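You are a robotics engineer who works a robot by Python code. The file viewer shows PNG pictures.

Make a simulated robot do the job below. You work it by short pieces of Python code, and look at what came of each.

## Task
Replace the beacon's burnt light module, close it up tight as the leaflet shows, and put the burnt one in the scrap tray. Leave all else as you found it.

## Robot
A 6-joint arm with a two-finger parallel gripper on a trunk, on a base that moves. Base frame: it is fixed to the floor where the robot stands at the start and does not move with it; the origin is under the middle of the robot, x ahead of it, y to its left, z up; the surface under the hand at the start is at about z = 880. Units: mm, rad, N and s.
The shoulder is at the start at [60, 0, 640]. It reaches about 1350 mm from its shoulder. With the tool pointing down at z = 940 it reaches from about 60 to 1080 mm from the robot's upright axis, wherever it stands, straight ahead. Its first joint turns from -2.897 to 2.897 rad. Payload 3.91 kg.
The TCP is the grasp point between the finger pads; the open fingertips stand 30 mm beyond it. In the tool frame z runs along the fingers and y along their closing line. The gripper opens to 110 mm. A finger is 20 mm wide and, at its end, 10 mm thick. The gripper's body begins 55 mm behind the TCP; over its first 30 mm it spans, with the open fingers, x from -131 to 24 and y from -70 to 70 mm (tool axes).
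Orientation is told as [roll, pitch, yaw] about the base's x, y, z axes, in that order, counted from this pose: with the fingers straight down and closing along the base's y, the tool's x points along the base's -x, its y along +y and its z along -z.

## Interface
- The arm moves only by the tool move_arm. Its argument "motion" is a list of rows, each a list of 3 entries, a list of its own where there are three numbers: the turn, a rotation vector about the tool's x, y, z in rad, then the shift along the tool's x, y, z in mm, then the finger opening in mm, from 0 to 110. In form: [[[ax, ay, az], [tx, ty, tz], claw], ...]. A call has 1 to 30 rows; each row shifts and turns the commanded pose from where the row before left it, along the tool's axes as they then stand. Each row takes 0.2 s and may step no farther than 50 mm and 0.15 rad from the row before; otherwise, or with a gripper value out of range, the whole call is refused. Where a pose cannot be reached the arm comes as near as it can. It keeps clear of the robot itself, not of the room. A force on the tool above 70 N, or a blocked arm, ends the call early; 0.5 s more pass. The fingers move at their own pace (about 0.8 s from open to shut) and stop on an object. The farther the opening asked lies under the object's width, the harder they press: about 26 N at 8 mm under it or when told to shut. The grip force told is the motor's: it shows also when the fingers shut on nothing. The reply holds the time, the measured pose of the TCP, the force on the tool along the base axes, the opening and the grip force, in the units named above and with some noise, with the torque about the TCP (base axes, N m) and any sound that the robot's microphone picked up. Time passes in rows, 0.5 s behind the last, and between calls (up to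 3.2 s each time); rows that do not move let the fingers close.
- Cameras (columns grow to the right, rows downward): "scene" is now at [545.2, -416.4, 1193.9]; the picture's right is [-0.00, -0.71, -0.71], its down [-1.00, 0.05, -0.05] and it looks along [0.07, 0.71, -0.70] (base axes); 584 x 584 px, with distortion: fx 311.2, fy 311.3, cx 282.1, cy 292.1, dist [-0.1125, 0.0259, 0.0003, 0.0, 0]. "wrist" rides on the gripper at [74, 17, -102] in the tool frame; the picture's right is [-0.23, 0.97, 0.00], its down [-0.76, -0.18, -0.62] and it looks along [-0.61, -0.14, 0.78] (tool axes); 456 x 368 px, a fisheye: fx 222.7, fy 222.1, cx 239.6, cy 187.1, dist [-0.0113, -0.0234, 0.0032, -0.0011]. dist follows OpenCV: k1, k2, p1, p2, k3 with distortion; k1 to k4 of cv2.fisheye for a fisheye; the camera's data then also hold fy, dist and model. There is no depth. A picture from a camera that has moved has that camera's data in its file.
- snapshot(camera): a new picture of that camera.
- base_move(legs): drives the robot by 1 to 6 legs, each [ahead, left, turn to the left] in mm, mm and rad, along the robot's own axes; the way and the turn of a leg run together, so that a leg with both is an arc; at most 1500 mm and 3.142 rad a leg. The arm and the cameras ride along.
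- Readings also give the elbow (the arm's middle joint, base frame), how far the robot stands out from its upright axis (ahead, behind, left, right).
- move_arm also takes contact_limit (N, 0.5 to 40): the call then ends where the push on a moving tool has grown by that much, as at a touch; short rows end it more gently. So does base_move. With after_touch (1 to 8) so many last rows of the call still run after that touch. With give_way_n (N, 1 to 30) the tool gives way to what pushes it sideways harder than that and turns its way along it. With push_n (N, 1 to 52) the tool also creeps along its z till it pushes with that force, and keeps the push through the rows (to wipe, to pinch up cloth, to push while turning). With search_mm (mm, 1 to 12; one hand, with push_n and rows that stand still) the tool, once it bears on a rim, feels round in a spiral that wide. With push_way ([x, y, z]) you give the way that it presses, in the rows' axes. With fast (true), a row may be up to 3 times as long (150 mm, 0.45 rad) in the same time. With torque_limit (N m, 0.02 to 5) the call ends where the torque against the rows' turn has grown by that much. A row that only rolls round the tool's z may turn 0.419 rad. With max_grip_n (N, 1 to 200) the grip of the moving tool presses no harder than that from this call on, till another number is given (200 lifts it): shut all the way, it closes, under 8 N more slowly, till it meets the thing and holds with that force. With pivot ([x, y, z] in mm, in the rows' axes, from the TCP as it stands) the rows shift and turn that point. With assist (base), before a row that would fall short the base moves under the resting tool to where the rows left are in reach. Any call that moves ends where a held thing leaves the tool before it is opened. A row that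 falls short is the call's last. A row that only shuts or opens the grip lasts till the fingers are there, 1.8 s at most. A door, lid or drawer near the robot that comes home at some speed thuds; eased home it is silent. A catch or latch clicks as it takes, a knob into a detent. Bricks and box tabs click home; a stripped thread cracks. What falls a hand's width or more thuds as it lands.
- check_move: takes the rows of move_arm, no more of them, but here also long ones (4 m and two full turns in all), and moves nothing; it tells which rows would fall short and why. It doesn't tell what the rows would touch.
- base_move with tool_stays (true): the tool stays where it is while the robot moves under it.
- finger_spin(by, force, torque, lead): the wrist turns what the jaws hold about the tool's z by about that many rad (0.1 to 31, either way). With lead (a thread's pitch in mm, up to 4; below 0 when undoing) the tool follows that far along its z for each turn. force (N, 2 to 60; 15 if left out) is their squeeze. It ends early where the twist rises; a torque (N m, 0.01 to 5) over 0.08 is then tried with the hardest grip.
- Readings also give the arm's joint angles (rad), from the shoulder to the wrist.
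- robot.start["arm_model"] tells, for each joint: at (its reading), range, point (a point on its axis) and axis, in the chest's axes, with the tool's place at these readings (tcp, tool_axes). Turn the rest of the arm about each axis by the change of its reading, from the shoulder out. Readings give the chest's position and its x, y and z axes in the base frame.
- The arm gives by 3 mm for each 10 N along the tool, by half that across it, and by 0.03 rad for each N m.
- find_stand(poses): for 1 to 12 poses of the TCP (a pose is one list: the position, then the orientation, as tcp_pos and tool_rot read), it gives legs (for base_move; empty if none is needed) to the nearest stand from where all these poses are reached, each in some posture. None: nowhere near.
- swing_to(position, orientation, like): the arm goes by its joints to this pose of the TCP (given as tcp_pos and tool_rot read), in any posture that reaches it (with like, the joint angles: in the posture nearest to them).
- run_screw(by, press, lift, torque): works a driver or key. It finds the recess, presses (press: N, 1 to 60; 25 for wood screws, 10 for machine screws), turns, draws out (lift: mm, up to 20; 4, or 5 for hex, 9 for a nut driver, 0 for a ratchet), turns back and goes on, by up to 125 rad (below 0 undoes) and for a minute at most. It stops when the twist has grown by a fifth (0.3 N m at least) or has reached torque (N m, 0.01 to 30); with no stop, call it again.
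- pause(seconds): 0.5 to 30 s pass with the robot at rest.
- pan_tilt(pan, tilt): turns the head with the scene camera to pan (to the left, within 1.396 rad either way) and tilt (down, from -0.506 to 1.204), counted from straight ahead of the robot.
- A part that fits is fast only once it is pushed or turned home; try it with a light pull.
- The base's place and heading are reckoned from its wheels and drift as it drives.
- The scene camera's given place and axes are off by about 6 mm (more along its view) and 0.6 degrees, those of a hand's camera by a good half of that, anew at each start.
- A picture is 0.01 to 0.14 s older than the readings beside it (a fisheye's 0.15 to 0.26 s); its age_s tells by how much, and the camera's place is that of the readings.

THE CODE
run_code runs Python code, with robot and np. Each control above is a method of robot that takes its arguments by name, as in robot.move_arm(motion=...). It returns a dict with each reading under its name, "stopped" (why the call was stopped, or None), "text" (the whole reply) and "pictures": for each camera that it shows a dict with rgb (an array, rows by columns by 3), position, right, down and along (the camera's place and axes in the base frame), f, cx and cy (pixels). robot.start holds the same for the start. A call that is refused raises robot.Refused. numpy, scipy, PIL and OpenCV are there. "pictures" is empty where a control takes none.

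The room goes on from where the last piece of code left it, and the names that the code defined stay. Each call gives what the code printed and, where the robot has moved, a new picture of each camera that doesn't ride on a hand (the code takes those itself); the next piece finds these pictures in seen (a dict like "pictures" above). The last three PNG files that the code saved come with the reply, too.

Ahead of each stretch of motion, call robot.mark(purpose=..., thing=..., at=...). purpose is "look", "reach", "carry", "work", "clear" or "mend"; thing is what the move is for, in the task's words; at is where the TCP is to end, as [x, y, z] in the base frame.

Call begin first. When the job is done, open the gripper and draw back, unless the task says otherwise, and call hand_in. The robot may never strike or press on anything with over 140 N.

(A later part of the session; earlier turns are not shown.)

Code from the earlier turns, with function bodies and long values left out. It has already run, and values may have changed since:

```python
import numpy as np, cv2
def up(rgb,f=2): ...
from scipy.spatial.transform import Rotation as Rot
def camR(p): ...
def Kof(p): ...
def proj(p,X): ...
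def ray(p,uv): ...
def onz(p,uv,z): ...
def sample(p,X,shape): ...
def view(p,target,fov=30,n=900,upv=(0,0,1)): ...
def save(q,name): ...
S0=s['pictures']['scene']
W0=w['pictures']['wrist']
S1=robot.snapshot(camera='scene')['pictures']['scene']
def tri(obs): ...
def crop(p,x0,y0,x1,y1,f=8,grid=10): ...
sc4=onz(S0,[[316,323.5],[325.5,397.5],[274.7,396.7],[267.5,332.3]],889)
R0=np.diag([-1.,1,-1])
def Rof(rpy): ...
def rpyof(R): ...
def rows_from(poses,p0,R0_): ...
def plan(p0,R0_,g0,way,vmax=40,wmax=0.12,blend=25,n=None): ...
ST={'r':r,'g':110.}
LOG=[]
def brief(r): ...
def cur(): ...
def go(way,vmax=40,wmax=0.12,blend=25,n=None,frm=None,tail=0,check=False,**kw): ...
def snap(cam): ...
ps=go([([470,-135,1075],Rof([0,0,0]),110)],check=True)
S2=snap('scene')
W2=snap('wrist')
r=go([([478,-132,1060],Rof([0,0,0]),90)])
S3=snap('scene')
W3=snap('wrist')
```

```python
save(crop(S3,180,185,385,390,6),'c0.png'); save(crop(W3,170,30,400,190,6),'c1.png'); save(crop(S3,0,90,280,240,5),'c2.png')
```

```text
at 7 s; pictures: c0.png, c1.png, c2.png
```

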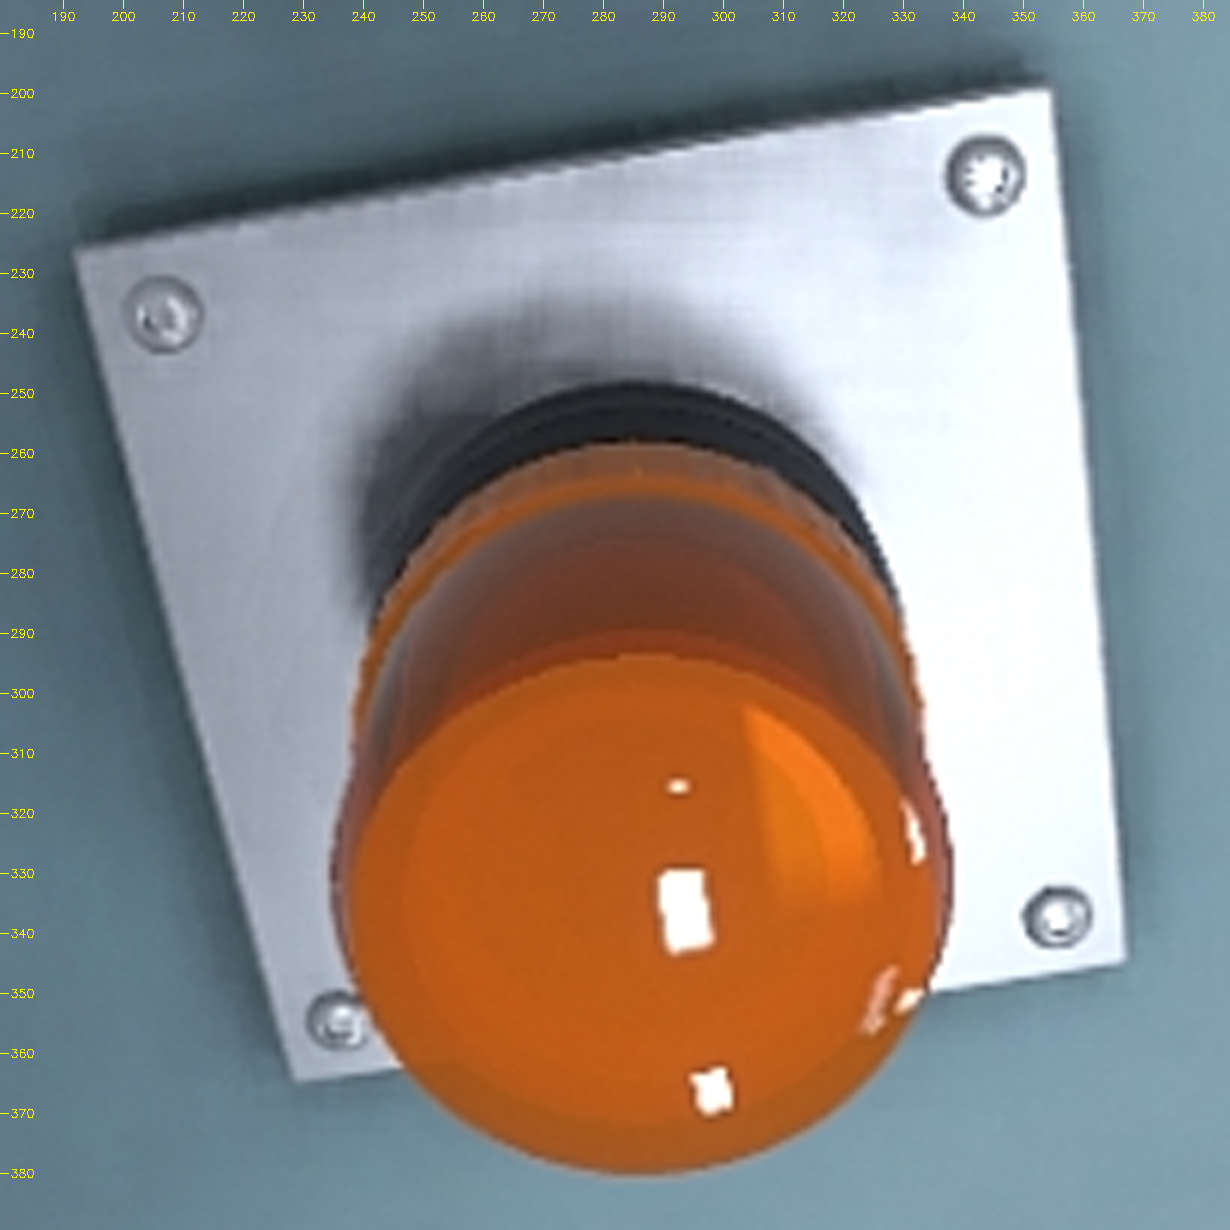

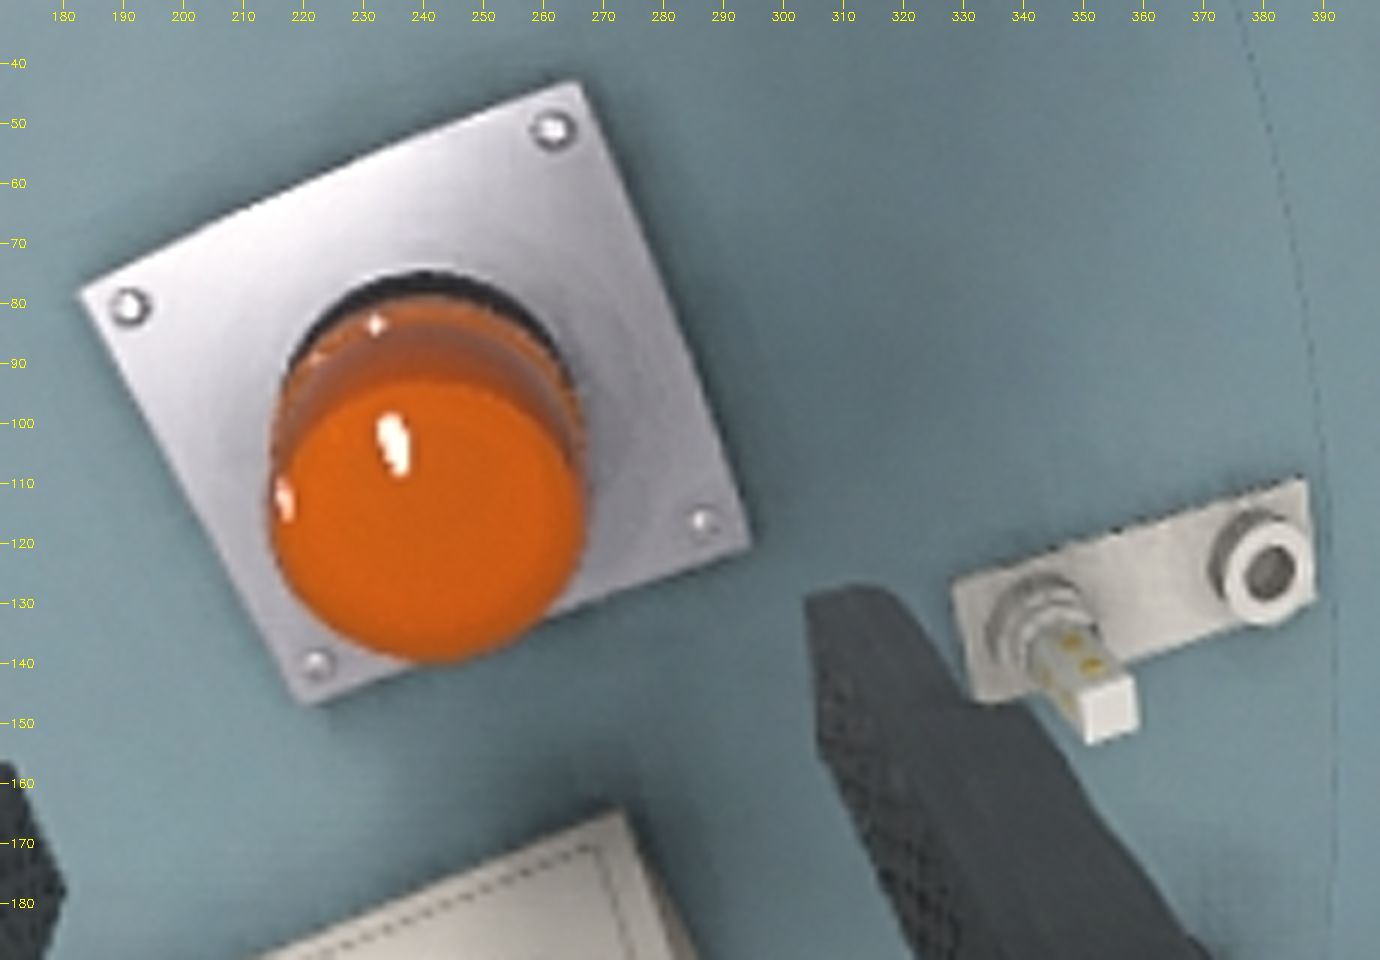

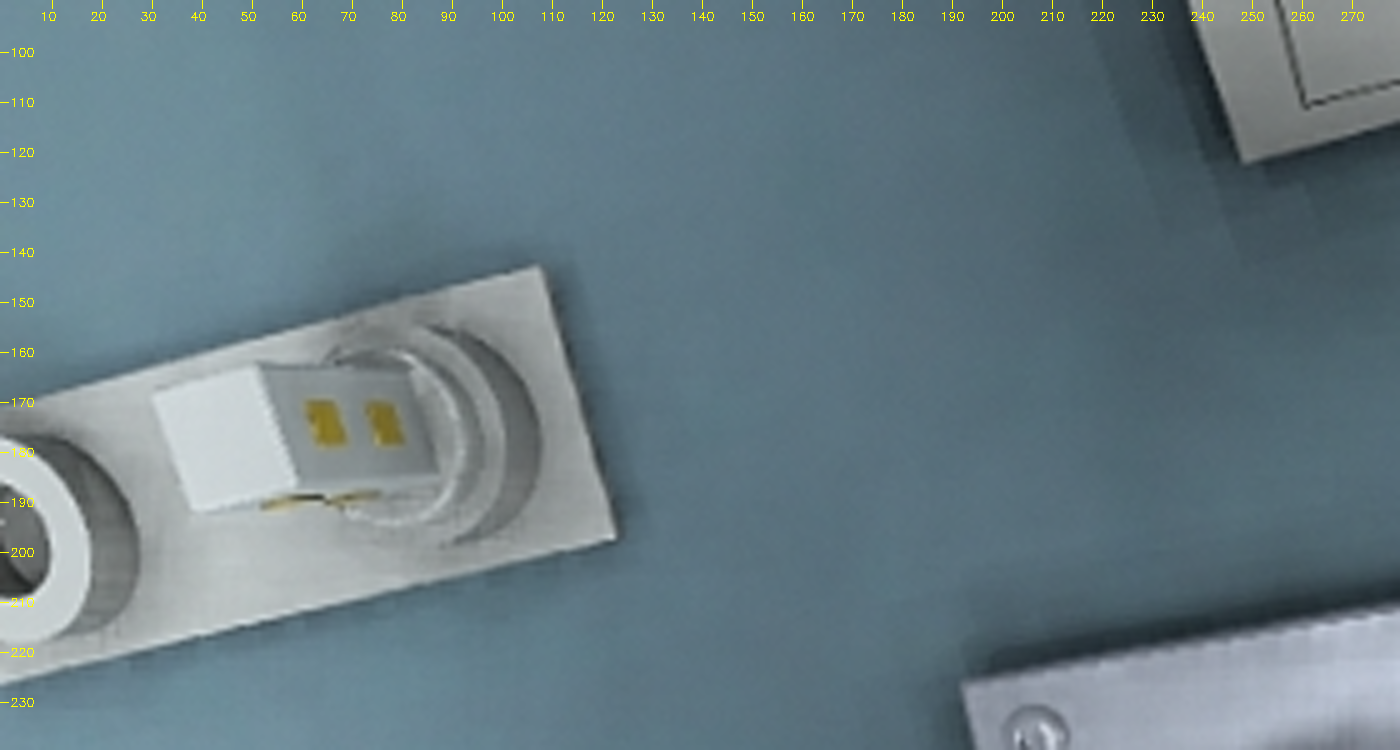

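```python
a=crop(S3,70,415,170,515,6); b=crop(S3,425,415,525,515,6); c=crop(S2,40,415,140,515,6); d=crop(S2,455,415,555,515,6)
def gam(im,g=0.6): return (255*(im/255.)**g).astype(np.uint8)
save(gam(np.vstack([np.hstack([a,b]),np.hstack([c,d])])),'c0.png')
a=crop(W3,140,140,200,200,10); b=crop(W3,285,115,345,175,10); c=crop(W0,125,145,185,205,10); d=crop(W0,300,110,360,170,10)
save(gam(np.vstack([np.hstack([a,b]),np.hstack([c,d])])),'c1.png')
def t2w(p,X): return p['tcp'][0]+np.atleast_2d(X)@p['tcp'][1].T
for P in (S3,W3): print(proj(P,t2w(P,[[-10,45,30],[10,45,30],[-10,-45,30],[10,-45,30]])))
```

```text
[[120.03132317 440.35185048]
 [134.9404264  489.45032081]
 [450.26867629 440.08845033]
 [435.02455878 489.2539126 ]]
[[305.81723769 155.18332187]
 [303.55909888 129.60613754]
 [184.23849433 178.80370496]
 [174.16969933 156.59139373]]
at 7 s; pictures: c0.png, c1.png
```

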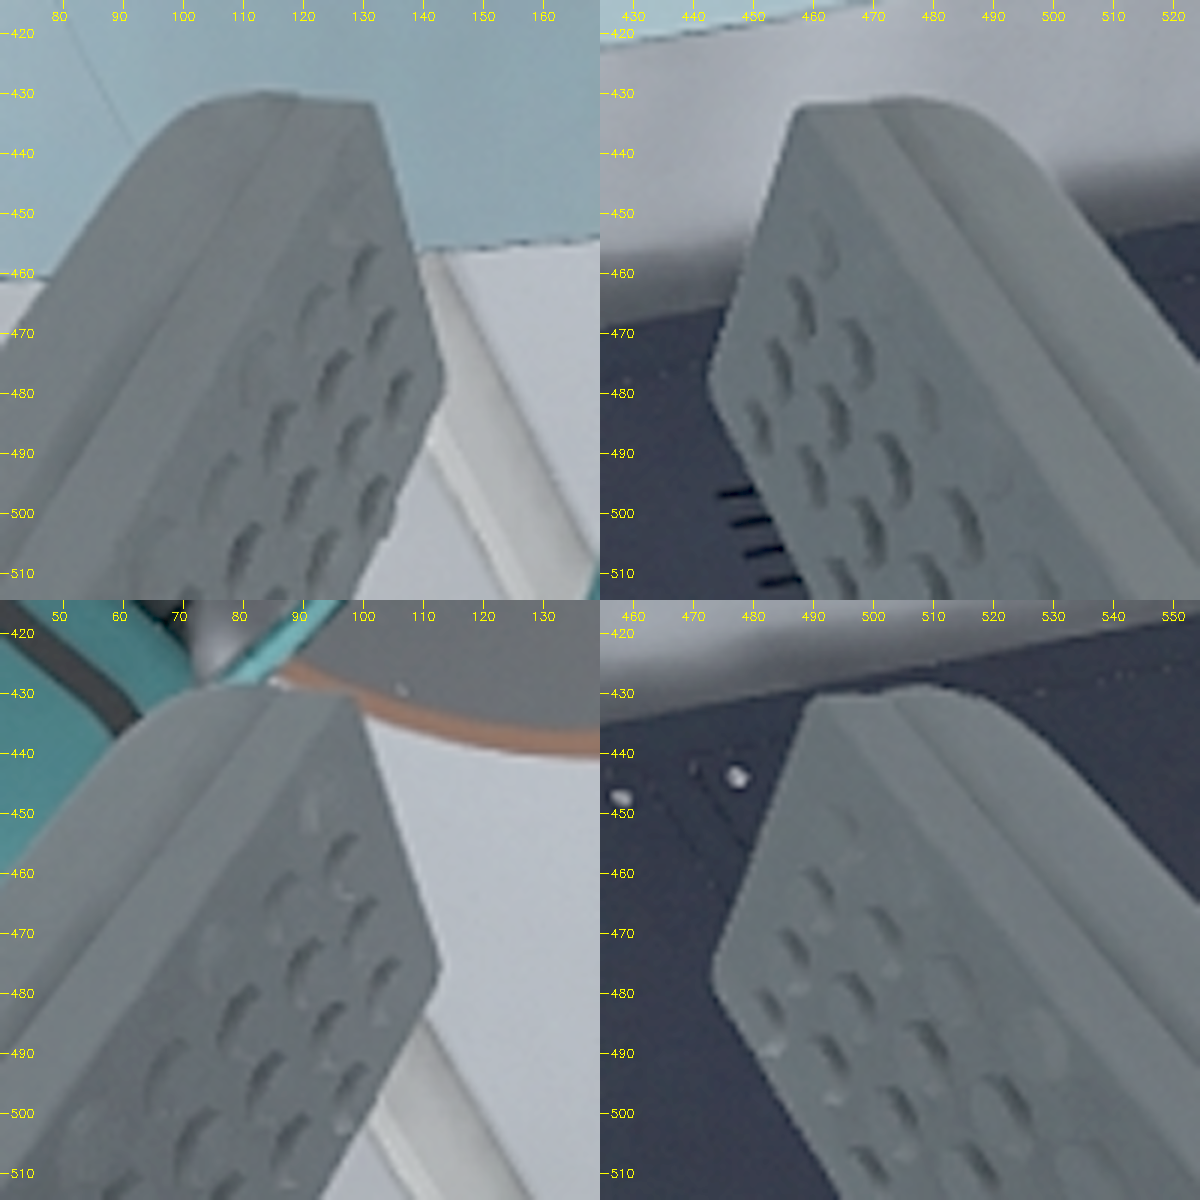

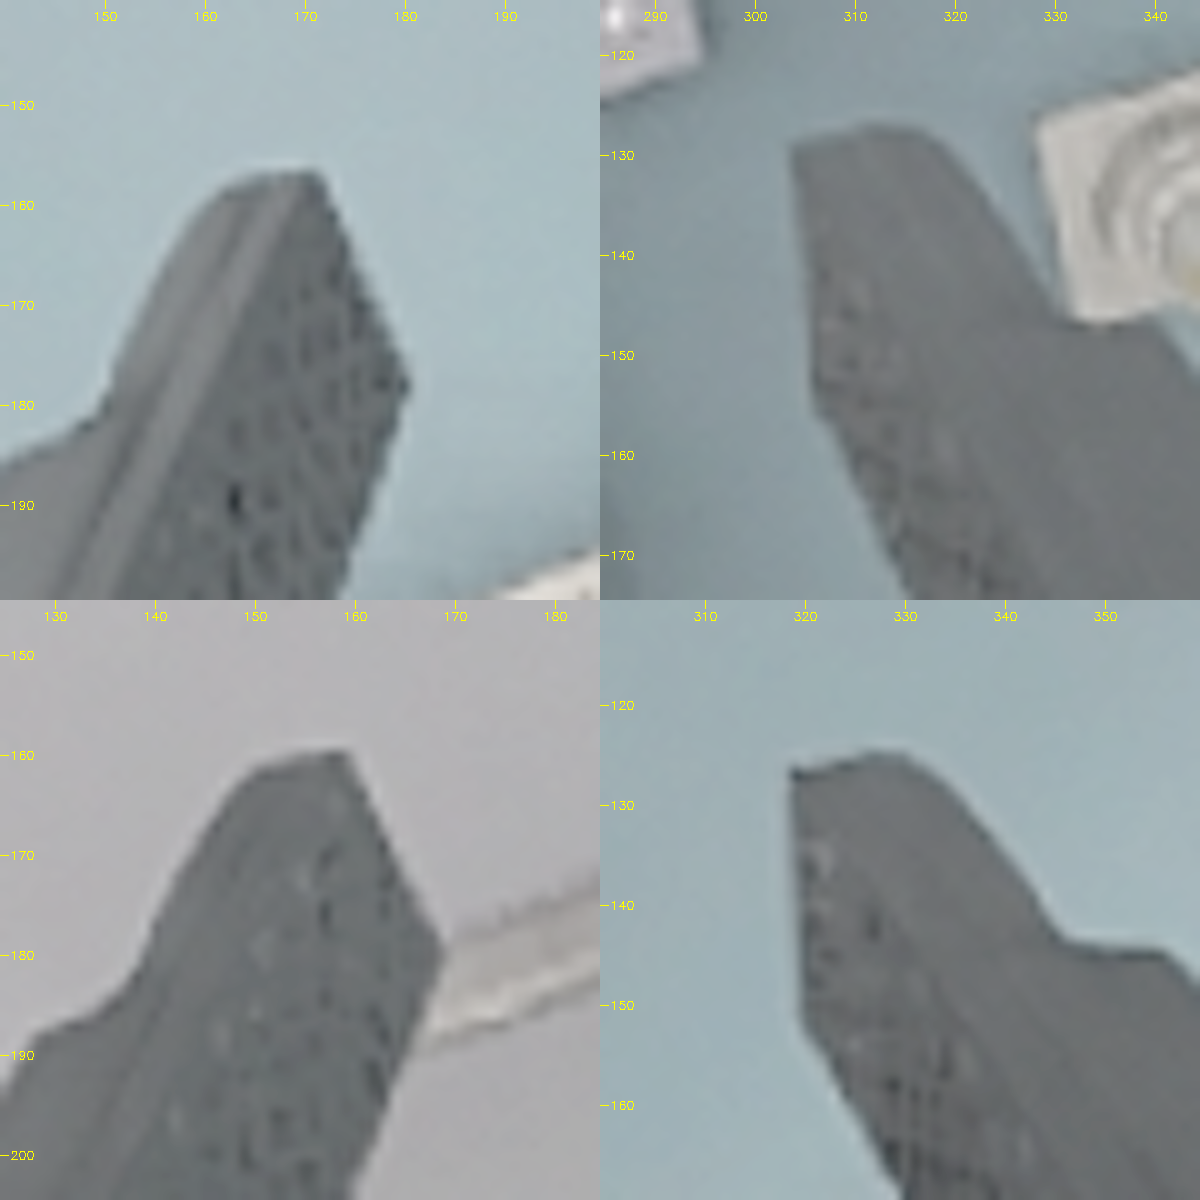

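```python
from scipy.optimize import least_squares
st0=(np.array(robot.start['tcp_pos']),Rof(robot.start['tool_rot']))
S0['tcp']=st0; W0['tcp']=st0; S1['tcp']=S2['tcp']
IM=dict(S0=S0,W0=W0,S1=S1,S2=S2,W2=W2,S3=S3,W3=W3)
OBS={ # name: {image:uv}
'pFL':dict(S3=(191.7,226.2),W3=(295.0,120.3),S0=(263.3,327.4)),
'pFR':dict(S3=(354.8,199.0),W3=(220.0,147.3),S0=(320.3,315.4),W0=(403.6,124.5)),
'pNR':dict(S3=(367.3,344.7),W3=(182.2,78.2),S0=(332.4,404.1),W0=(398.2,72.8)),
'pNL':dict(S3=(228.7,364.8),W3=(266.0,42.8),S0=(271.4,402.1),W0=(433.8,68.1)),
'sFL':dict(S3=(206.8,237.0),W3=(286.5,116.5)),'sFR':dict(S3=(343.7,213.7),W3=(222.3,140.3)),
'sNR':dict(S3=(355.7,337.2),W3=(191.2,80.7)),'sNL':dict(S3=(235.8,354.5),W3=(261.7,51.2)),
'lin':dict(S3=(260.7,110.9),W3=(269.0,170.5)),'lco':dict(S3=(248.1,122.3),W3=(273.2,164.2),W0=(421.5,141.2),S0=(283.3,283.2)),
'tFR':dict(S3=(107.7,142.5),S0=(244.1,292.1)),'tNR':dict(S3=(122.9,197.3),W3=(327.8,126.3),S0=(246,313.6)),
'tNL':dict(W3=(387.0,108.8),S0=(211.6,323.1)),
'mFL':dict(S3=(30.1,168.1),W3=(359.3,150.8)),'mFR':dict(S3=(51.1,162.1),W3=(350.8,153.7)),
'mNR':dict(S3=(58.9,186.7),W3=(349.3,144.2)),'mNL':dict(S3=(37.7,192.1),W3=(358.0,141.7)),
'tab':dict(S2=(402.8,287.3),W2=(168.3,90.5),W3=(23.3,147.3)),
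}
FING=[('S3',89.9,-1,1,(131.8,431.8)),('S3',89.9,1,1,(143.7,478.0)),('S3',89.9,-1,-1,(457.3,432.0)),('S3',89.9,1,-1,(442.2,478.2)),
('S2',110.2,-1,1,(99.0,430.3)),('S2',110.2,1,1,(113.2,476.0)),('S2',110.2,-1,-1,(489.3,430.7)),('S2',110.2,1,-1,(472.8,476.5)),
('W3',89.9,1,-1,(171.5,156.7)),('W3',89.9,-1,-1,(180.6,178.0)),('W3',89.9,1,1,(303.4,129.1)),('W3',89.9,-1,1,(305.7,154.8)),
('W0',110.2,1,-1,(159.4,159.5)),('W0',110.2,-1,-1,(169.0,180.2)),('W0',110.2,1,1,(318.4,126.3)),('W0',110.2,-1,1,(319.4,152.0))]
CAL={'radial':np.zeros(7),'fisheye':np.zeros(7)}
def fix(p,c=None,dp=None):
    c=CAL[p['model']] if c is None else c
    q=dict(p); R=camR(p); q['position']=p['position']+R@c[:3]; R2=R@Rot.from_rotvec(c[3:6]).as_matrix()
    if dp is not None:
        D=Rot.from_rotvec(dp[3:]).as_matrix(); t=p['tcp'][0]; q['position']=t+D@(q['position']-t)+dp[:3]; R2=D@R2
    q['right'],q['down'],q['along']=R2.T; q['f']=p['f']*(1+c[6]); q['fy']=p['fy']*(1+c[6]); return q
def BA(verbose=True):
    names=list(OBS); X0=np.array([tri([(fix(IM[i]),uv) for i,uv in OBS[n].items()])[0] for n in names])
    st=sorted({i[1:] for i in IM})
    def res(v,show=False):
        c={'radial':v[:7],'fisheye':v[7:14]}; fg=v[14:17]; dp=v[17:17+6*len(st)].reshape(-1,6); X=v[17+6*len(st):].reshape(-1,3)
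        Q={i:fix(p,c[p['model']],dp[st.index(i[1:])]) for i,p in IM.items()}; out=[]
        for n,x in zip(names,X):
            for i,uv in OBS[n].items():
                e=proj(Q[i],x)[0]-uv; out+=list(e/0.4)
                if show and np.abs(e).max()>0.7: print('  res',n,i,e.round(1))
        for i,o,sx,sy,uv in FING:
            e=proj(fix(IM[i],c[IM[i]['model']]),t2w(IM[i],[sx*fg[0],sy*(o/2+fg[1]),fg[2]]))[0]-uv; out+=list(e/0.7)
            if show and np.abs(e).max()>0.7: print('  fing',i,sx,sy,e.round(1))
        out+=list(v[:7]/[4,4,6,.008,.008,.008,.003])+list(v[7:14]/[2.5,2.5,3,.005,.005,.005,.003])+list((fg-[9.5,0,30])/[1,.5,.7])+list((dp/[.3,.3,.3,.001,.001,.001]).ravel())
        return np.array(out)
    v0=np.r_[CAL['radial'],CAL['fisheye'],9.5,0,30,np.zeros(6*len(st)),X0.ravel()]
    o=least_squares(res,v0,loss='soft_l1',f_scale=2,x_scale='jac'); v=o.x; res(v,verbose)
    CAL['radial']=v[:7]; CAL['fisheye']=v[7:14]; sd=np.sqrt(np.diag(np.linalg.inv(o.jac.T@o.jac)))
    X=dict(zip(names,v[17+6*len(st):].reshape(-1,3)))
    print('cost',o.cost,len(o.fun)); print(v[:7].round(4),sd[:7].round(4)); print(v[7:14].round(4),sd[7:14].round(4)); print(v[14:17])
    print(dict(zip(st,v[17:17+6*len(st)].reshape(-1,6).round(4).tolist())))
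    return X
np.set_printoptions(suppress=True,linewidth=160,precision=3)
PT=BA()
for k,v in PT.items(): print(k,v.round(1))
print(np.mean([PT[k] for k in ('pFL','pFR','pNR','pNL')],0),np.mean([PT[k] for k in ('sFL','sFR','sNR','sNL')],0))
```

```text
res tab W2 [-0.8  0.2]
  fing S3 1 1 [ 0.8 -0.1]
  fing S3 -1 -1 [-1.1  0.1]
  fing S3 1 -1 [-0.9 -0.1]
  fing S2 -1 1 [-1.  -0.2]
  fing S2 -1 -1 [ 1.2 -0.1]
  fing W3 -1 -1 [1. 0.]
  fing W3 1 1 [0.8 0.5]
  fing W0 1 -1 [-1.4 -0.2]
  fing W0 -1 -1 [-0.9 -0.3]
  fing W0 1 1 [-1.2  0.5]
  fing W0 -1 1 [-0.9 -0.6]
cost 29.10817121161962 167
[-3.409  1.25  -3.298 -0.002  0.004 -0.007  0.001] [0.294 0.483 0.765 0.003 0.002 0.001 0.003]
[ 1.745  0.101  1.119 -0.001 -0.005 -0.005 -0.001] [0.402 0.66  1.077 0.003 0.002 0.002 0.002]
[ 9.511  0.862 29.795]
{'0': [-0.0369, -0.0621, -0.021, -0.0004, 0.0001, 0.0001], '1': [-0.0, 0.0, 0.0, -0.0, 0.0, 0.0], '2': [0.0202, 0.0151, -0.0263, 0.0001, -0.0001, 0.0], '3': [0.0167, 0.0468, 0.0474, 0.0001, -0.0, -0.0]}
pFL [520.9 -65.6 885.4]
pFR [ 539.6 -173.7  886.1]
pNR [ 431.8 -193.   886. ]
pNL [412.9 -85.  886.2]
sFL [513.7 -75.6 885.5]
sFR [ 529.9 -167.3  885.5]
sNR [ 438.4 -183.2  886.3]
sNL [422.5 -91.5 886.2]
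lin [ 590.9 -113.1  890. ]
lco [ 585.4 -105.   883.7]
tFR [576.1 -11.4 880.2]
tNR [540.5 -17.2 879.8]
tNL [522.1  85.4 880. ]
mFL [560.1  12.5 924.1]
mFR [562.7  -0.6 923.8]
mNR [549.6  -1.4 921.9]
mNL [547.2  11.4 923.2]
tab [ 405.8 -597.3  882.6]
[ 476.325 -129.341  885.931] [ 476.116 -129.389  885.861]
at 7 s; pictures: none, as the robot has not moved
```

```python
BC=np.array([476.2,-129.4])
def circ(c,r,z,n=90):
    a=np.linspace(0,2*np.pi,n); return np.c_[c[0]+r*np.cos(a),c[1]+r*np.sin(a),np.full(n,z)]
def overlay(p,curves,box,f=6,g=1.0,cols=None):
    im=gam(crop(p,*box,f),g); q=fix(p)
    cols=cols or [(0,255,0),(0,255,255),(255,0,255),(255,255,255),(0,128,255),(255,0,0)]
    for k,c in enumerate(curves):
        uv=(proj(q,c)-box[:2]+0.5)*f
        for u in uv: cv2.circle(im,(int(round(u[0])),int(round(u[1]))),1,cols[k%len(cols)],-1)
    return im
def side(p,c,R=45,z0=875,z1=975,s=9):
    # the picture laid on the upright plane through the axis that faces the camera
    q=fix(p); d=np.r_[c,0]-q['position']; d[2]=0; d/=np.linalg.norm(d); e=np.cross(d,[0,0,1])
    U,V=np.meshgrid(np.arange(-R,R,1/s),np.arange(z1,z0,-1/s)); X=np.r_[c,0]+U.reshape(-1,1)*e+V.reshape(-1,1)*np.array([0,0,1])
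    return sample(q,X,U.shape)
def rz(p,uv,c):
    # where a ray in the axis' plane meets radius r: print z for some radii
    q=fix(p); r=ray(q,uv)[0]; o=q['position']; t=((np.array(c)-o[:2])@r[:2])/(r[:2]@r[:2]); X=o+t*r
    return round(X[2],1), round(-r[2]/np.linalg.norm(r[:2]),3), round(np.linalg.norm(X[:2]-c),1)
for nm,p,uv in [('S3 base bottom',S3,(286,247.7)),('S3 collar bottom',S3,(286,258)),('S3 collar top',S3,(286,263.7)),('S3 top near',S3,(286,293.3)),('S3 top far',S3,(286,380.3)),
  ('S0 base bottom',S0,(310.3,363)),('S0 collar bottom',S0,(298.3,364)),('S0 collar top',S0,(291.5,365)),('S0 top near',S0,(269.5,366.5)),('S0 far',S0,(240,367))]:
    print(nm,rz(p,uv,BC))
for uv in [(234.5,331),(338.3,329),(238.5,303),(333,303)]: print(rz(S3,uv,BC))
cs=[circ(BC,26.5,886),circ(BC,26.5,907),circ(BC,26.5,917),circ(BC,24,950),circ(BC,20,957)]
save(overlay(S3,cs,(215,230,360,390),6),'c0.png'); save(overlay(S0,cs,(230,325,325,405),10),'c1.png')
```

```text
S3 base bottom (np.float64(745.9), np.float64(4.613), np.float64(1.9))
S3 collar bottom (np.float64(793.7), np.float64(3.98), np.float64(1.3))
S3 collar top (np.float64(815.3), np.float64(3.695), np.float64(1.1))
S3 top near (np.float64(893.2), np.float64(2.664), np.float64(0.2))
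S3 top far (np.float64(991.6), np.float64(1.362), np.float64(0.9))
S0 base bottom (np.float64(853.7), np.float64(1.17), np.float64(4.8))
S0 collar bottom (np.float64(878.9), np.float64(1.085), np.float64(3.3))
S0 collar top (np.float64(892.4), np.float64(1.039), np.float64(3.1))
S0 top near (np.float64(931.9), np.float64(0.905), np.float64(0.4))
S0 far (np.float64(977.3), np.float64(0.751), np.float64(4.2))
(np.float64(965.1), np.float64(1.824), np.float64(26.0))
(np.float64(965.4), np.float64(1.816), np.float64(25.5))
(np.float64(934.8), np.float64(2.281), np.float64(28.5))
(np.float64(937.3), np.float64(2.235), np.float64(27.7))
at 7 s; pictures: c0.png, c1.png
```

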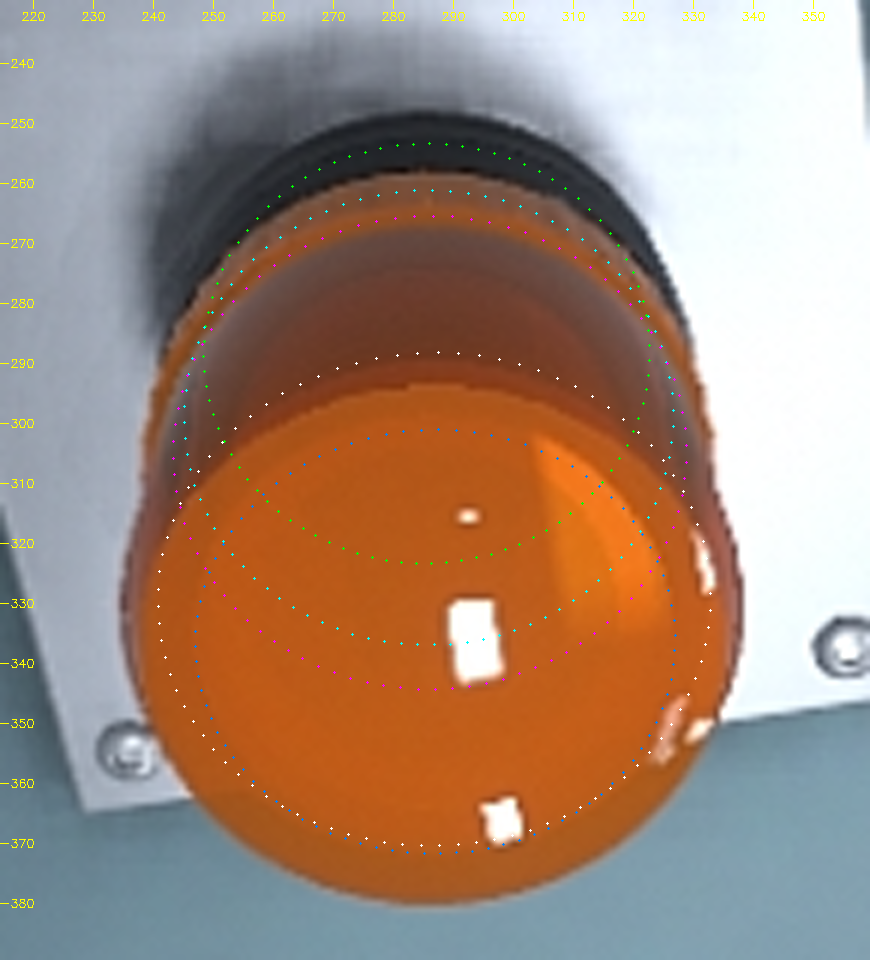

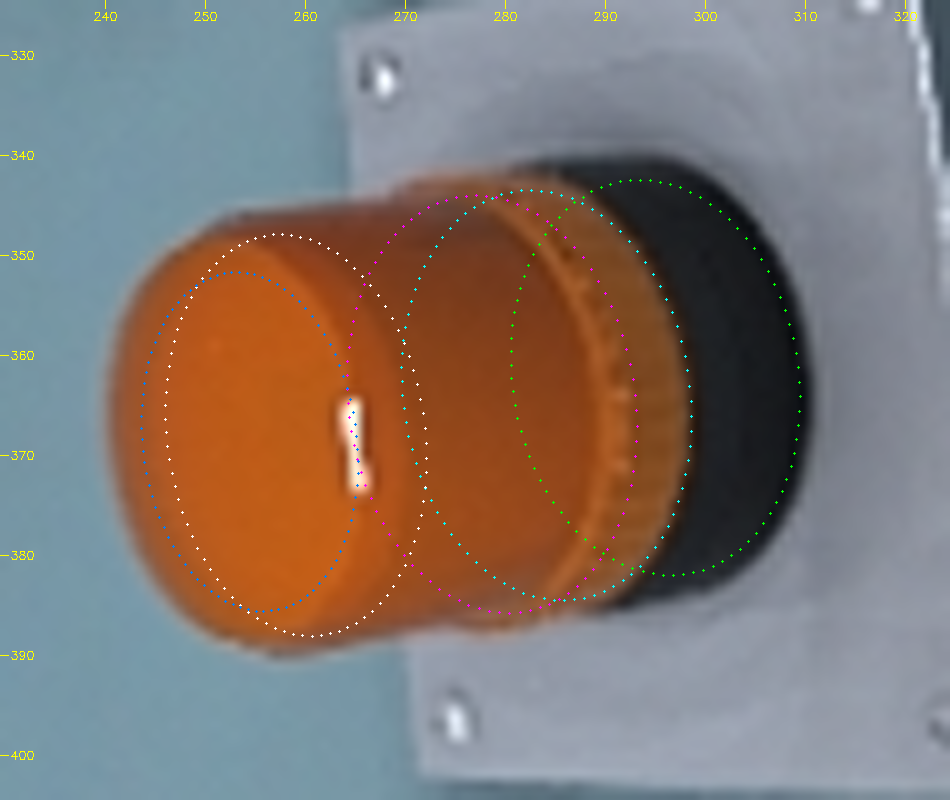

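```python
robot.mark(purpose='reach',thing='beacon dome',at=[476.2,-129.4,956])
r=go([([476.2,-129.4,1010],Rof([0,0,0]),76),([476.2,-129.4,956],Rof([0,0,0]),70)],vmax=25,blend=15)
S4=snap('scene'); W4=snap('wrist')
cs=[circ(BC,30,886),circ(BC,29.4,910.8),circ(BC,29.2,922.5),circ(BC,25.5,956)]
save(overlay(S4,cs,(0,100,584,584),2),'c0.png'); save(overlay(W4,cs,(130,50,360,260),5),'c1.png')
```

```text
t 8.9 pos [476.7, -128.4, 955.7] rot [0.002, -0.002, -0.002] F [-0.6, 0.5, 0.1] T [0.03, -0.01, -0.03] open 70.1 grip 0.1 j7 -0.304 stopped None
   > joints allow a turn about the tool's z of: [3.316, -2.618]
at 9 s; pictures: scene, c0.png, c1.png
```

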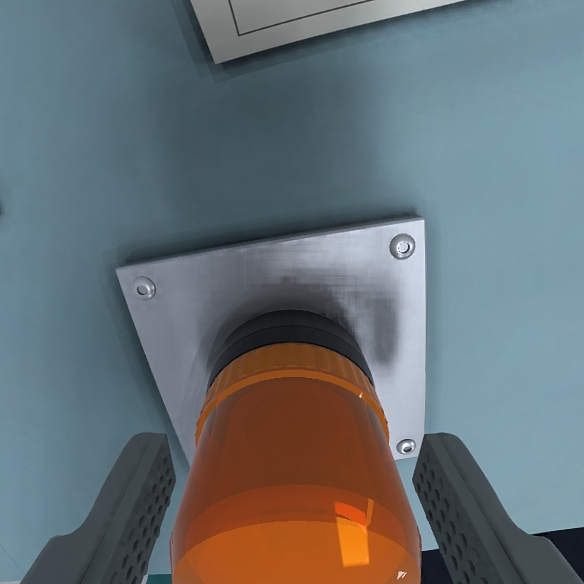

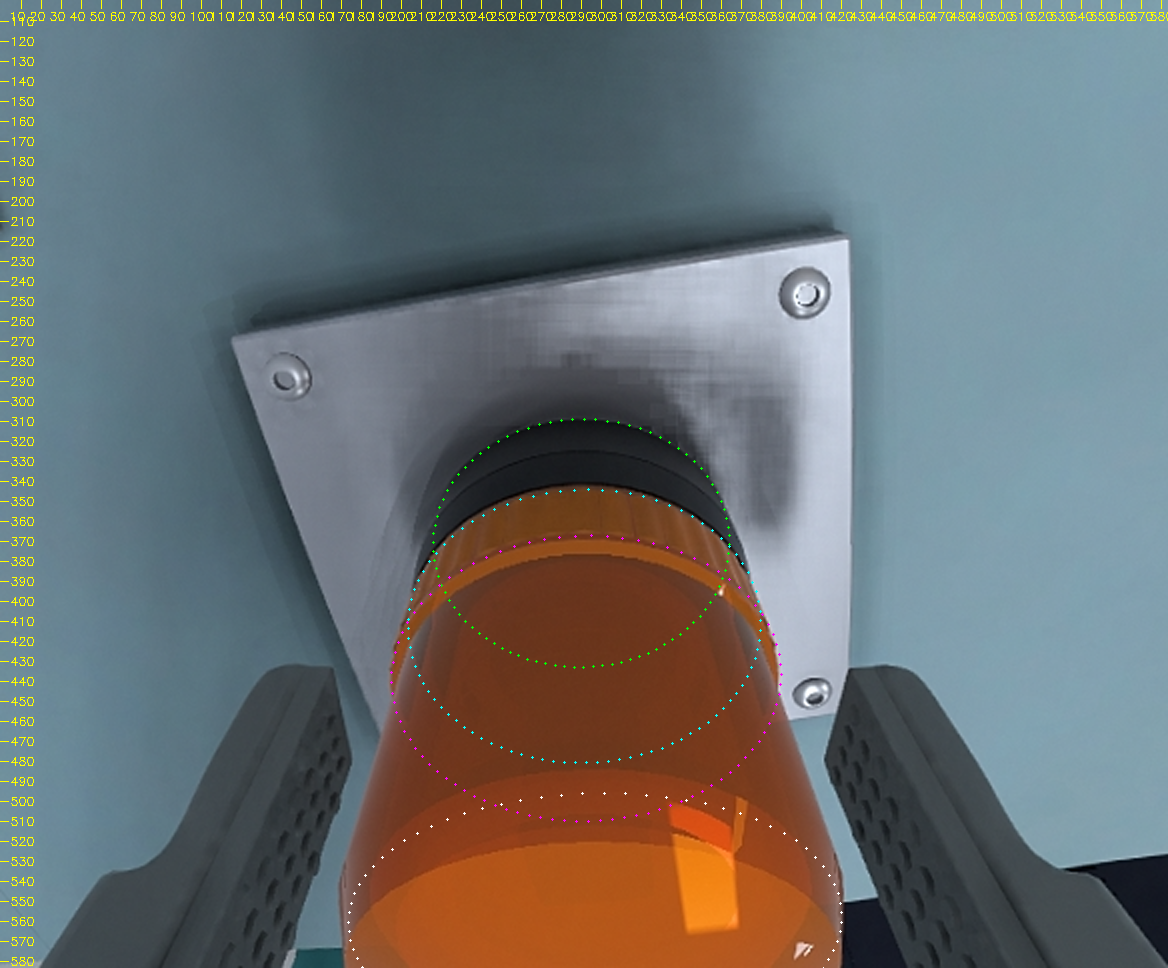

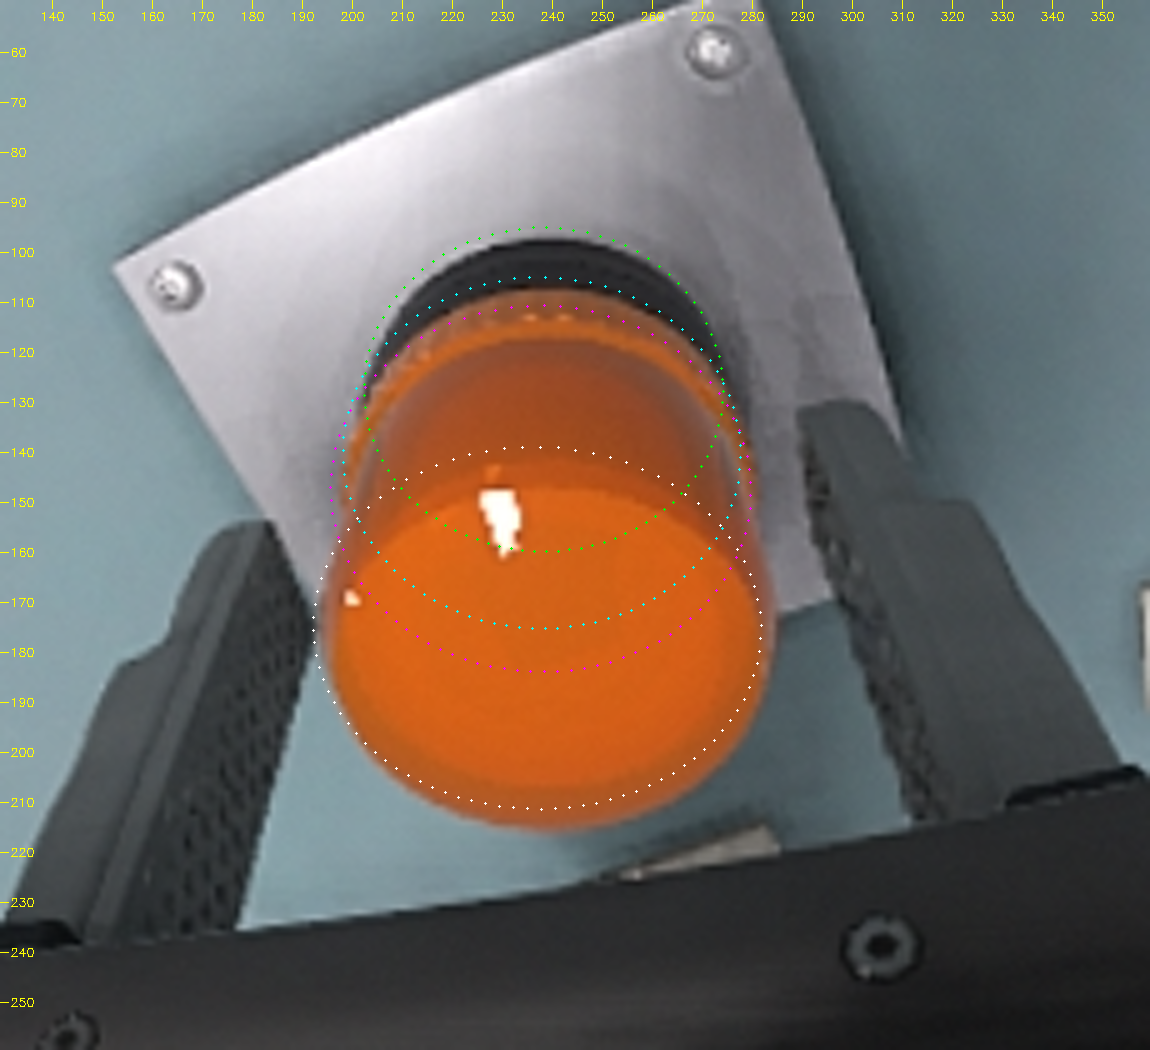

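```python
IM['S4']=S4; IM['W4']=W4
def sub(p,uv,w=3):
    g=cv2.cvtColor(p['rgb'],cv2.COLOR_RGB2GRAY); c=np.array([[uv]],np.float32)
    cv2.cornerSubPix(g,c,(w,w),(-1,-1),(3,50,0.001)); return tuple(np.round(c[0,0].astype(float),2))
def tiles(items,h=12,f=10,g=0.8,ncol=5):
    T=[]
    for p,uv in items:
        x,y=int(round(uv[0])),int(round(uv[1])); pad=cv2.copyMakeBorder(p['rgb'],h,h,h,h,cv2.BORDER_CONSTANT)
        im=gam(cv2.resize(pad[y:y+2*h+1,x:x+2*h+1],None,fx=f,fy=f,interpolation=cv2.INTER_CUBIC),g).copy()
        X=int((uv[0]-x+h+.5)*f); Y=int((uv[1]-y+h+.5)*f); cv2.drawMarker(im,(X,Y),(255,0,0),cv2.MARKER_CROSS,14,1)
        cv2.putText(im,'%.1f,%.1f'%tuple(uv),(3,14),0,0.5,(255,255,0),1); T.append(im)
    while len(T)%ncol: T.append(T[0]*0)
    return np.vstack([np.hstack(T[i:i+ncol]) for i in range(0,len(T),ncol)])
it=[]
for nm,P in (('S4',S4),('W4',W4)):
    for k in PT:
        uv=proj(fix(P),PT[k])[0]
        if 5<uv[0]<P['rgb'].shape[1]-5 and 5<uv[1]<P['rgb'].shape[0]-5 and k[0] in 'psltm': it.append((P,uv)); print(len(it),nm,k,uv)
save(tiles(it,ncol=6,f=8),'c0.png')
```

```text
1 S4 pFL [116.913 269.133]
2 S4 pFR [423.295 219.334]
3 S4 pNR [422.063 453.314]
4 S4 pNL [197.821 481.218]
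5 S4 sFL [145.724 288.247]
6 S4 sFR [400.926 246.528]
7 S4 sNR [404.7   444.342]
8 S4 sNL [208.836 468.335]
9 S4 lin [239.162  37.35 ]
10 S4 lco [215.624  66.06 ]
11 W4 pFL [315.306 160.017]
12 W4 pFR [209.964 194.829]
13 W4 pNR [150.668 101.143]
14 W4 pNL [277.737  44.672]
15 W4 sFL [304.731 155.25 ]
16 W4 sFR [213.191 186.101]
17 W4 sNR [163.461 104.679]
18 W4 sNL [271.683  57.701]
19 W4 lin [275.6   221.736]
20 W4 lco [281.588 213.221]
21 W4 tFR [358.392 190.543]
22 W4 tNR [356.968 165.684]
23 W4 tNL [427.501 140.767]
24 W4 mFL [395.389 202.203]
25 W4 mFR [384.663 206.388]
26 W4 mNR [385.867 195.539]
27 W4 mNL [397.02  192.083]
at 9 s; pictures: c0.png
```

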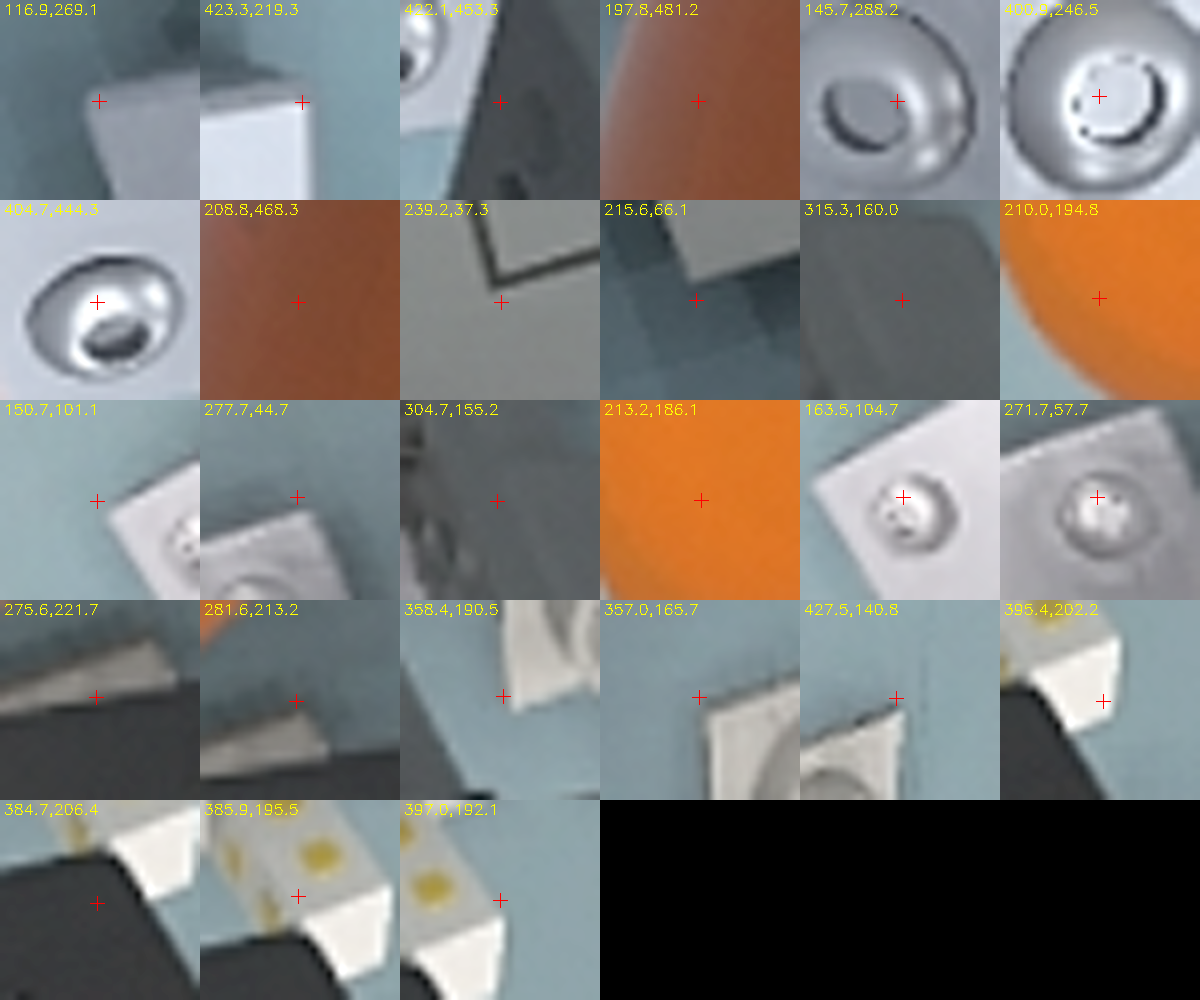

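```python
def rel(p):
    t,R=p['tcp']; return R.T@(p['position']-t), R.T@camR(p)
for k,p in IM.items():
    a,B=rel(p); ref=rel(W3 if k[0]=='W' else S3)[1]
    print(k,a.round(2),Rot.from_matrix(B@ref.T).as_rotvec().round(4),p['age_s'])
for i in range(4):
    p=snap('wrist'); q=snap('scene')
    g=lambda p:cv2.cvtColor(p['rgb'],cv2.COLOR_RGB2GRAY).astype(np.float32)
    print(p['position'],p['along'].round(4).tolist(),p['age_s'],cv2.phaseCorrelate(g(W4)[40:150,140:300],g(p)[40:150,140:300])[0],q['position'],q['along'].round(4).tolist(),cv2.phaseCorrelate(g(S4)[20:320,100:450],g(q)[20:320,100:450])[0])
print(robot.snapshot(camera='wrist').keys())
```

```text
S0 [-116.11   66.97  -63.33] [-0.773 -0.398  0.165] 0.106
W0 [  73.97   18.25 -101.05] [ 0.001 -0.003 -0.001] 0.209
S1 [-152.71   11.35  -58.19] [-0.14  -0.849  0.066] 0.099
S2 [-75.24   0.78 -30.95] [0.    0.001 0.   ] 0.109
W2 [  73.87   18.35 -101.13] [ 0.001 -0.002 -0.001] 0.212
S3 [-75.44   0.65 -31.35] [0. 0. 0.] 0.078
W3 [  74.27   17.05 -101.15] [-0.  0.  0.] 0.215
S4 [-74.97  -0.59 -31.95] [ 0.     0.002 -0.004] 0.087
W4 [  74.23   16.46 -102.22] [ 0.001 -0.001 -0.005] 0.224
[ 402.3 -112.  1057.8] [0.6084, -0.1386, -0.7815] 0.224 (-0.010347498092173169, -0.0028797834590292837) [ 551.6 -129.2  987.8] [-0.3438, 0.0028, -0.9391] (-0.013899477549841777, 0.013983979795824553)
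[ 402.3 -112.  1057.8] [0.6084, -0.1386, -0.7815] 0.224 (0.012370408780697062, -0.017467440609898688) [ 551.6 -129.2  987.8] [-0.3438, 0.0028, -0.9391] (0.00315686592918496, 0.010975859744206673)
[ 402.3 -112.  1057.8] [0.6084, -0.1386, -0.7815] 0.224 (-0.004626720411877727, -0.013924047105703607) [ 551.6 -129.2  987.8] [-0.3438, 0.0028, -0.9391] (-0.0050334115376813315, 0.010084283736176758)
[ 402.3 -112.  1057.8] [0.6084, -0.1386, -0.7815] 0.224 (-0.03566064899735011, -0.013205101853479562) [ 551.6 -129.2  987.8] [-0.3438, 0.0028, -0.9391] (-0.01685085567294209, -0.00621496979167091)
dict_keys(['stopped', 'text', 'taken', 'pictures'])
at 9 s; pictures: none, as the robot has not moved
```

```python
def add(nm,**kw):
    for k,uv in kw.items(): OBS.setdefault(k,{})[nm]=uv
add('S4',pFR=(424.3,219.3),pFL=(115.6,268.8),sFR=(401.9,246.2),sNR=(405.8,446.4),lin=(238.4,35.7),lco=(215.0,64.0))
add('W4',pNR=(151.7,103.0),pNL=(279.6,46.2),sNR=(164.6,106.6),sNL=(272.8,60.0),lco=(282.5,214.4),tFR=(359.6,192.5),tNR=(357.8,167.5),tNL=(428.6,142.0),mFL=(396.4,204.1),mNR=(386.5,198.0),mNL=(397.4,194.0),mFR=(391,206.0))
del OBS['mFR']['W4']
it=[]
for P in (S4,W4):
    for sx in (-1,1):
        for sy in (-1,1): it.append((P,proj(fix(P),t2w(P,[sx*9.5,sy*(35+.86),29.8]))[0]))
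save(tiles(it,ncol=4,f=12,g=0.6),'c0.png')
PT=BA()
for k,v in PT.items(): print(k,v.round(1))
print(np.mean([PT[k] for k in ('pFL','pFR','pNR','pNL')],0),np.mean([PT[k] for k in ('sFL','sFR','sNR','sNL')],0))
```

```text
res sFL W3 [0.7 0. ]
  res tab W2 [-0.8 -0. ]
  fing S3 1 1 [ 1.  -0.1]
  fing S3 -1 -1 [-1.   0.2]
  fing S3 1 -1 [-0.7  0. ]
  fing S2 -1 -1 [1.1 0. ]
  fing W3 -1 -1 [1.2 0.2]
  fing W3 1 1 [1.6 0.5]
  fing W3 -1 1 [ 1.4 -0.6]
  fing W0 1 -1 [-1.3  0. ]
cost 48.50843626466695 207
[-3.467  0.949 -3.749 -0.001  0.003 -0.007  0.003] [0.255 0.383 0.678 0.002 0.002 0.001 0.003]
[ 1.107 -0.63   1.048 -0.004 -0.004 -0.003  0.   ] [0.357 0.554 0.859 0.003 0.002 0.002 0.002]
[ 9.548  1.088 30.099]
{'0': [-0.0408, 0.0712, 0.0584, 0.0005, 0.0001, 0.0002], '1': [0.0, -0.0, 0.0, 0.0, 0.0, -0.0], '2': [0.0253, 0.0367, -0.0638, 0.0002, -0.0001, 0.0], '3': [0.1756, 0.0251, 0.5097, 0.0003, -0.0004, -0.0004], '4': [-0.1583, -0.1359, -0.4979, -0.0007, 0.0002, 0.0003]}
pFL [521.6 -65.7 885.9]
pFR [ 540.1 -173.5  887. ]
pNR [ 432.9 -192.6  886.7]
pNL [413.9 -84.9 887. ]
sFL [514.3 -75.6 886.2]
sFR [ 530.6 -167.2  886.2]
sNR [ 439.5 -182.8  887.7]
sNL [423.8 -91.6 887.5]
lin [ 591.4 -113.   889.9]
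lco [ 585.8 -105.   884.6]
tFR [576.5 -12.1 882.3]
tNR [541.2 -17.6 881.3]
tNL [522.7  85.  881.3]
mFL [560.7  12.  925.5]
mFR [563.3  -0.8 924.7]
mNR [550.2  -2.2 923.7]
mNL [547.8  10.8 924.4]
tab [ 406.3 -597.1  882. ]
[ 477.117 -129.188  886.657] [ 477.052 -129.309  886.902]
at 9 s; pictures: c0.png
```

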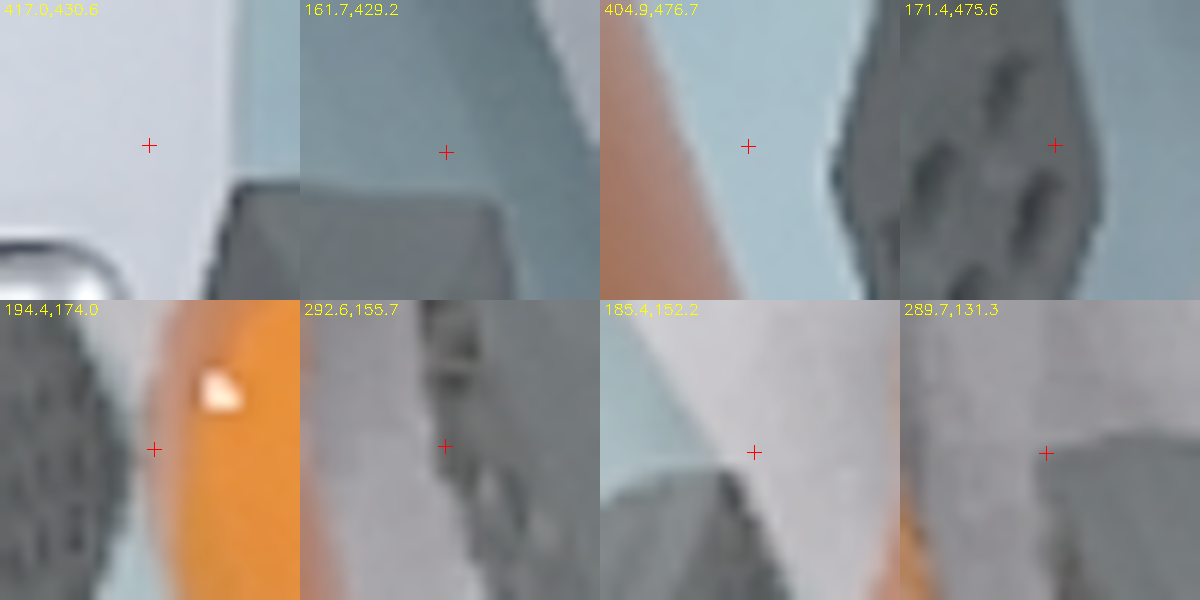

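```python
robot.mark(purpose='work',thing='beacon dome (unscrew)',at=[476.7,-129,958])
r=robot.finger_spin(by=-4.5,force=20,torque=1.2,lead=-2.5); ST['r']=r; ST['g']=r['opening']; LOG.append(r); brief(r); print({k:v for k,v in r.items() if k not in('text','pictures')})
S5=snap('scene'); W5=snap('wrist')
up(W5['rgb']).save('c1.png')
```

```text
t 30.6 pos [478.0, -126.3, 957.3] rot [0.004, 0.003, 1.355] F [-0.4, -1.1, -0.3] T [-0.01, 0.01, -0.01] open 69.3 grip 0.0 j7 -1.651 stopped None
   > mean force: [0.22, -0.25, -0.01]
   > fingers rolled: -4.503
   > strokes: 3
{'stopped': None, 'time_s': 30.6, 'tcp_pos': [478.0, -126.3, 957.3], 'tool_rot': [0.004, 0.003, 1.355], 'wrist_force': [-0.4, -1.1, -0.3], 'mean force': [0.22, -0.25, -0.01], 'ft_torque': [-0.01, 0.01, -0.01], 'opening': 69.3, 'grasp_force': 0.0, 'joint angles': [0.297, -0.265, 0.0, 2.032, -0.002, 1.377, -1.651], 'elbow': [-47.9, 33.3, 1221.7], 'robot x, y, heading': [5.0, -1.5, 0.0], 'stands out': [538.0, 305.0, 305.0, 305.0], 'chest position': [60.0, 1.0, 639.5], 'chest axes': [[1.0, 0.0, -0.0017], [0.0, 1.0, 0.0002], [0.0017, -0.0002, 1.0]], 'head pan, tilt': [0.0, 0.353], 'fingers rolled': -4.503, 'strokes': 3}
at 31 s; pictures: scene, c1.png
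```

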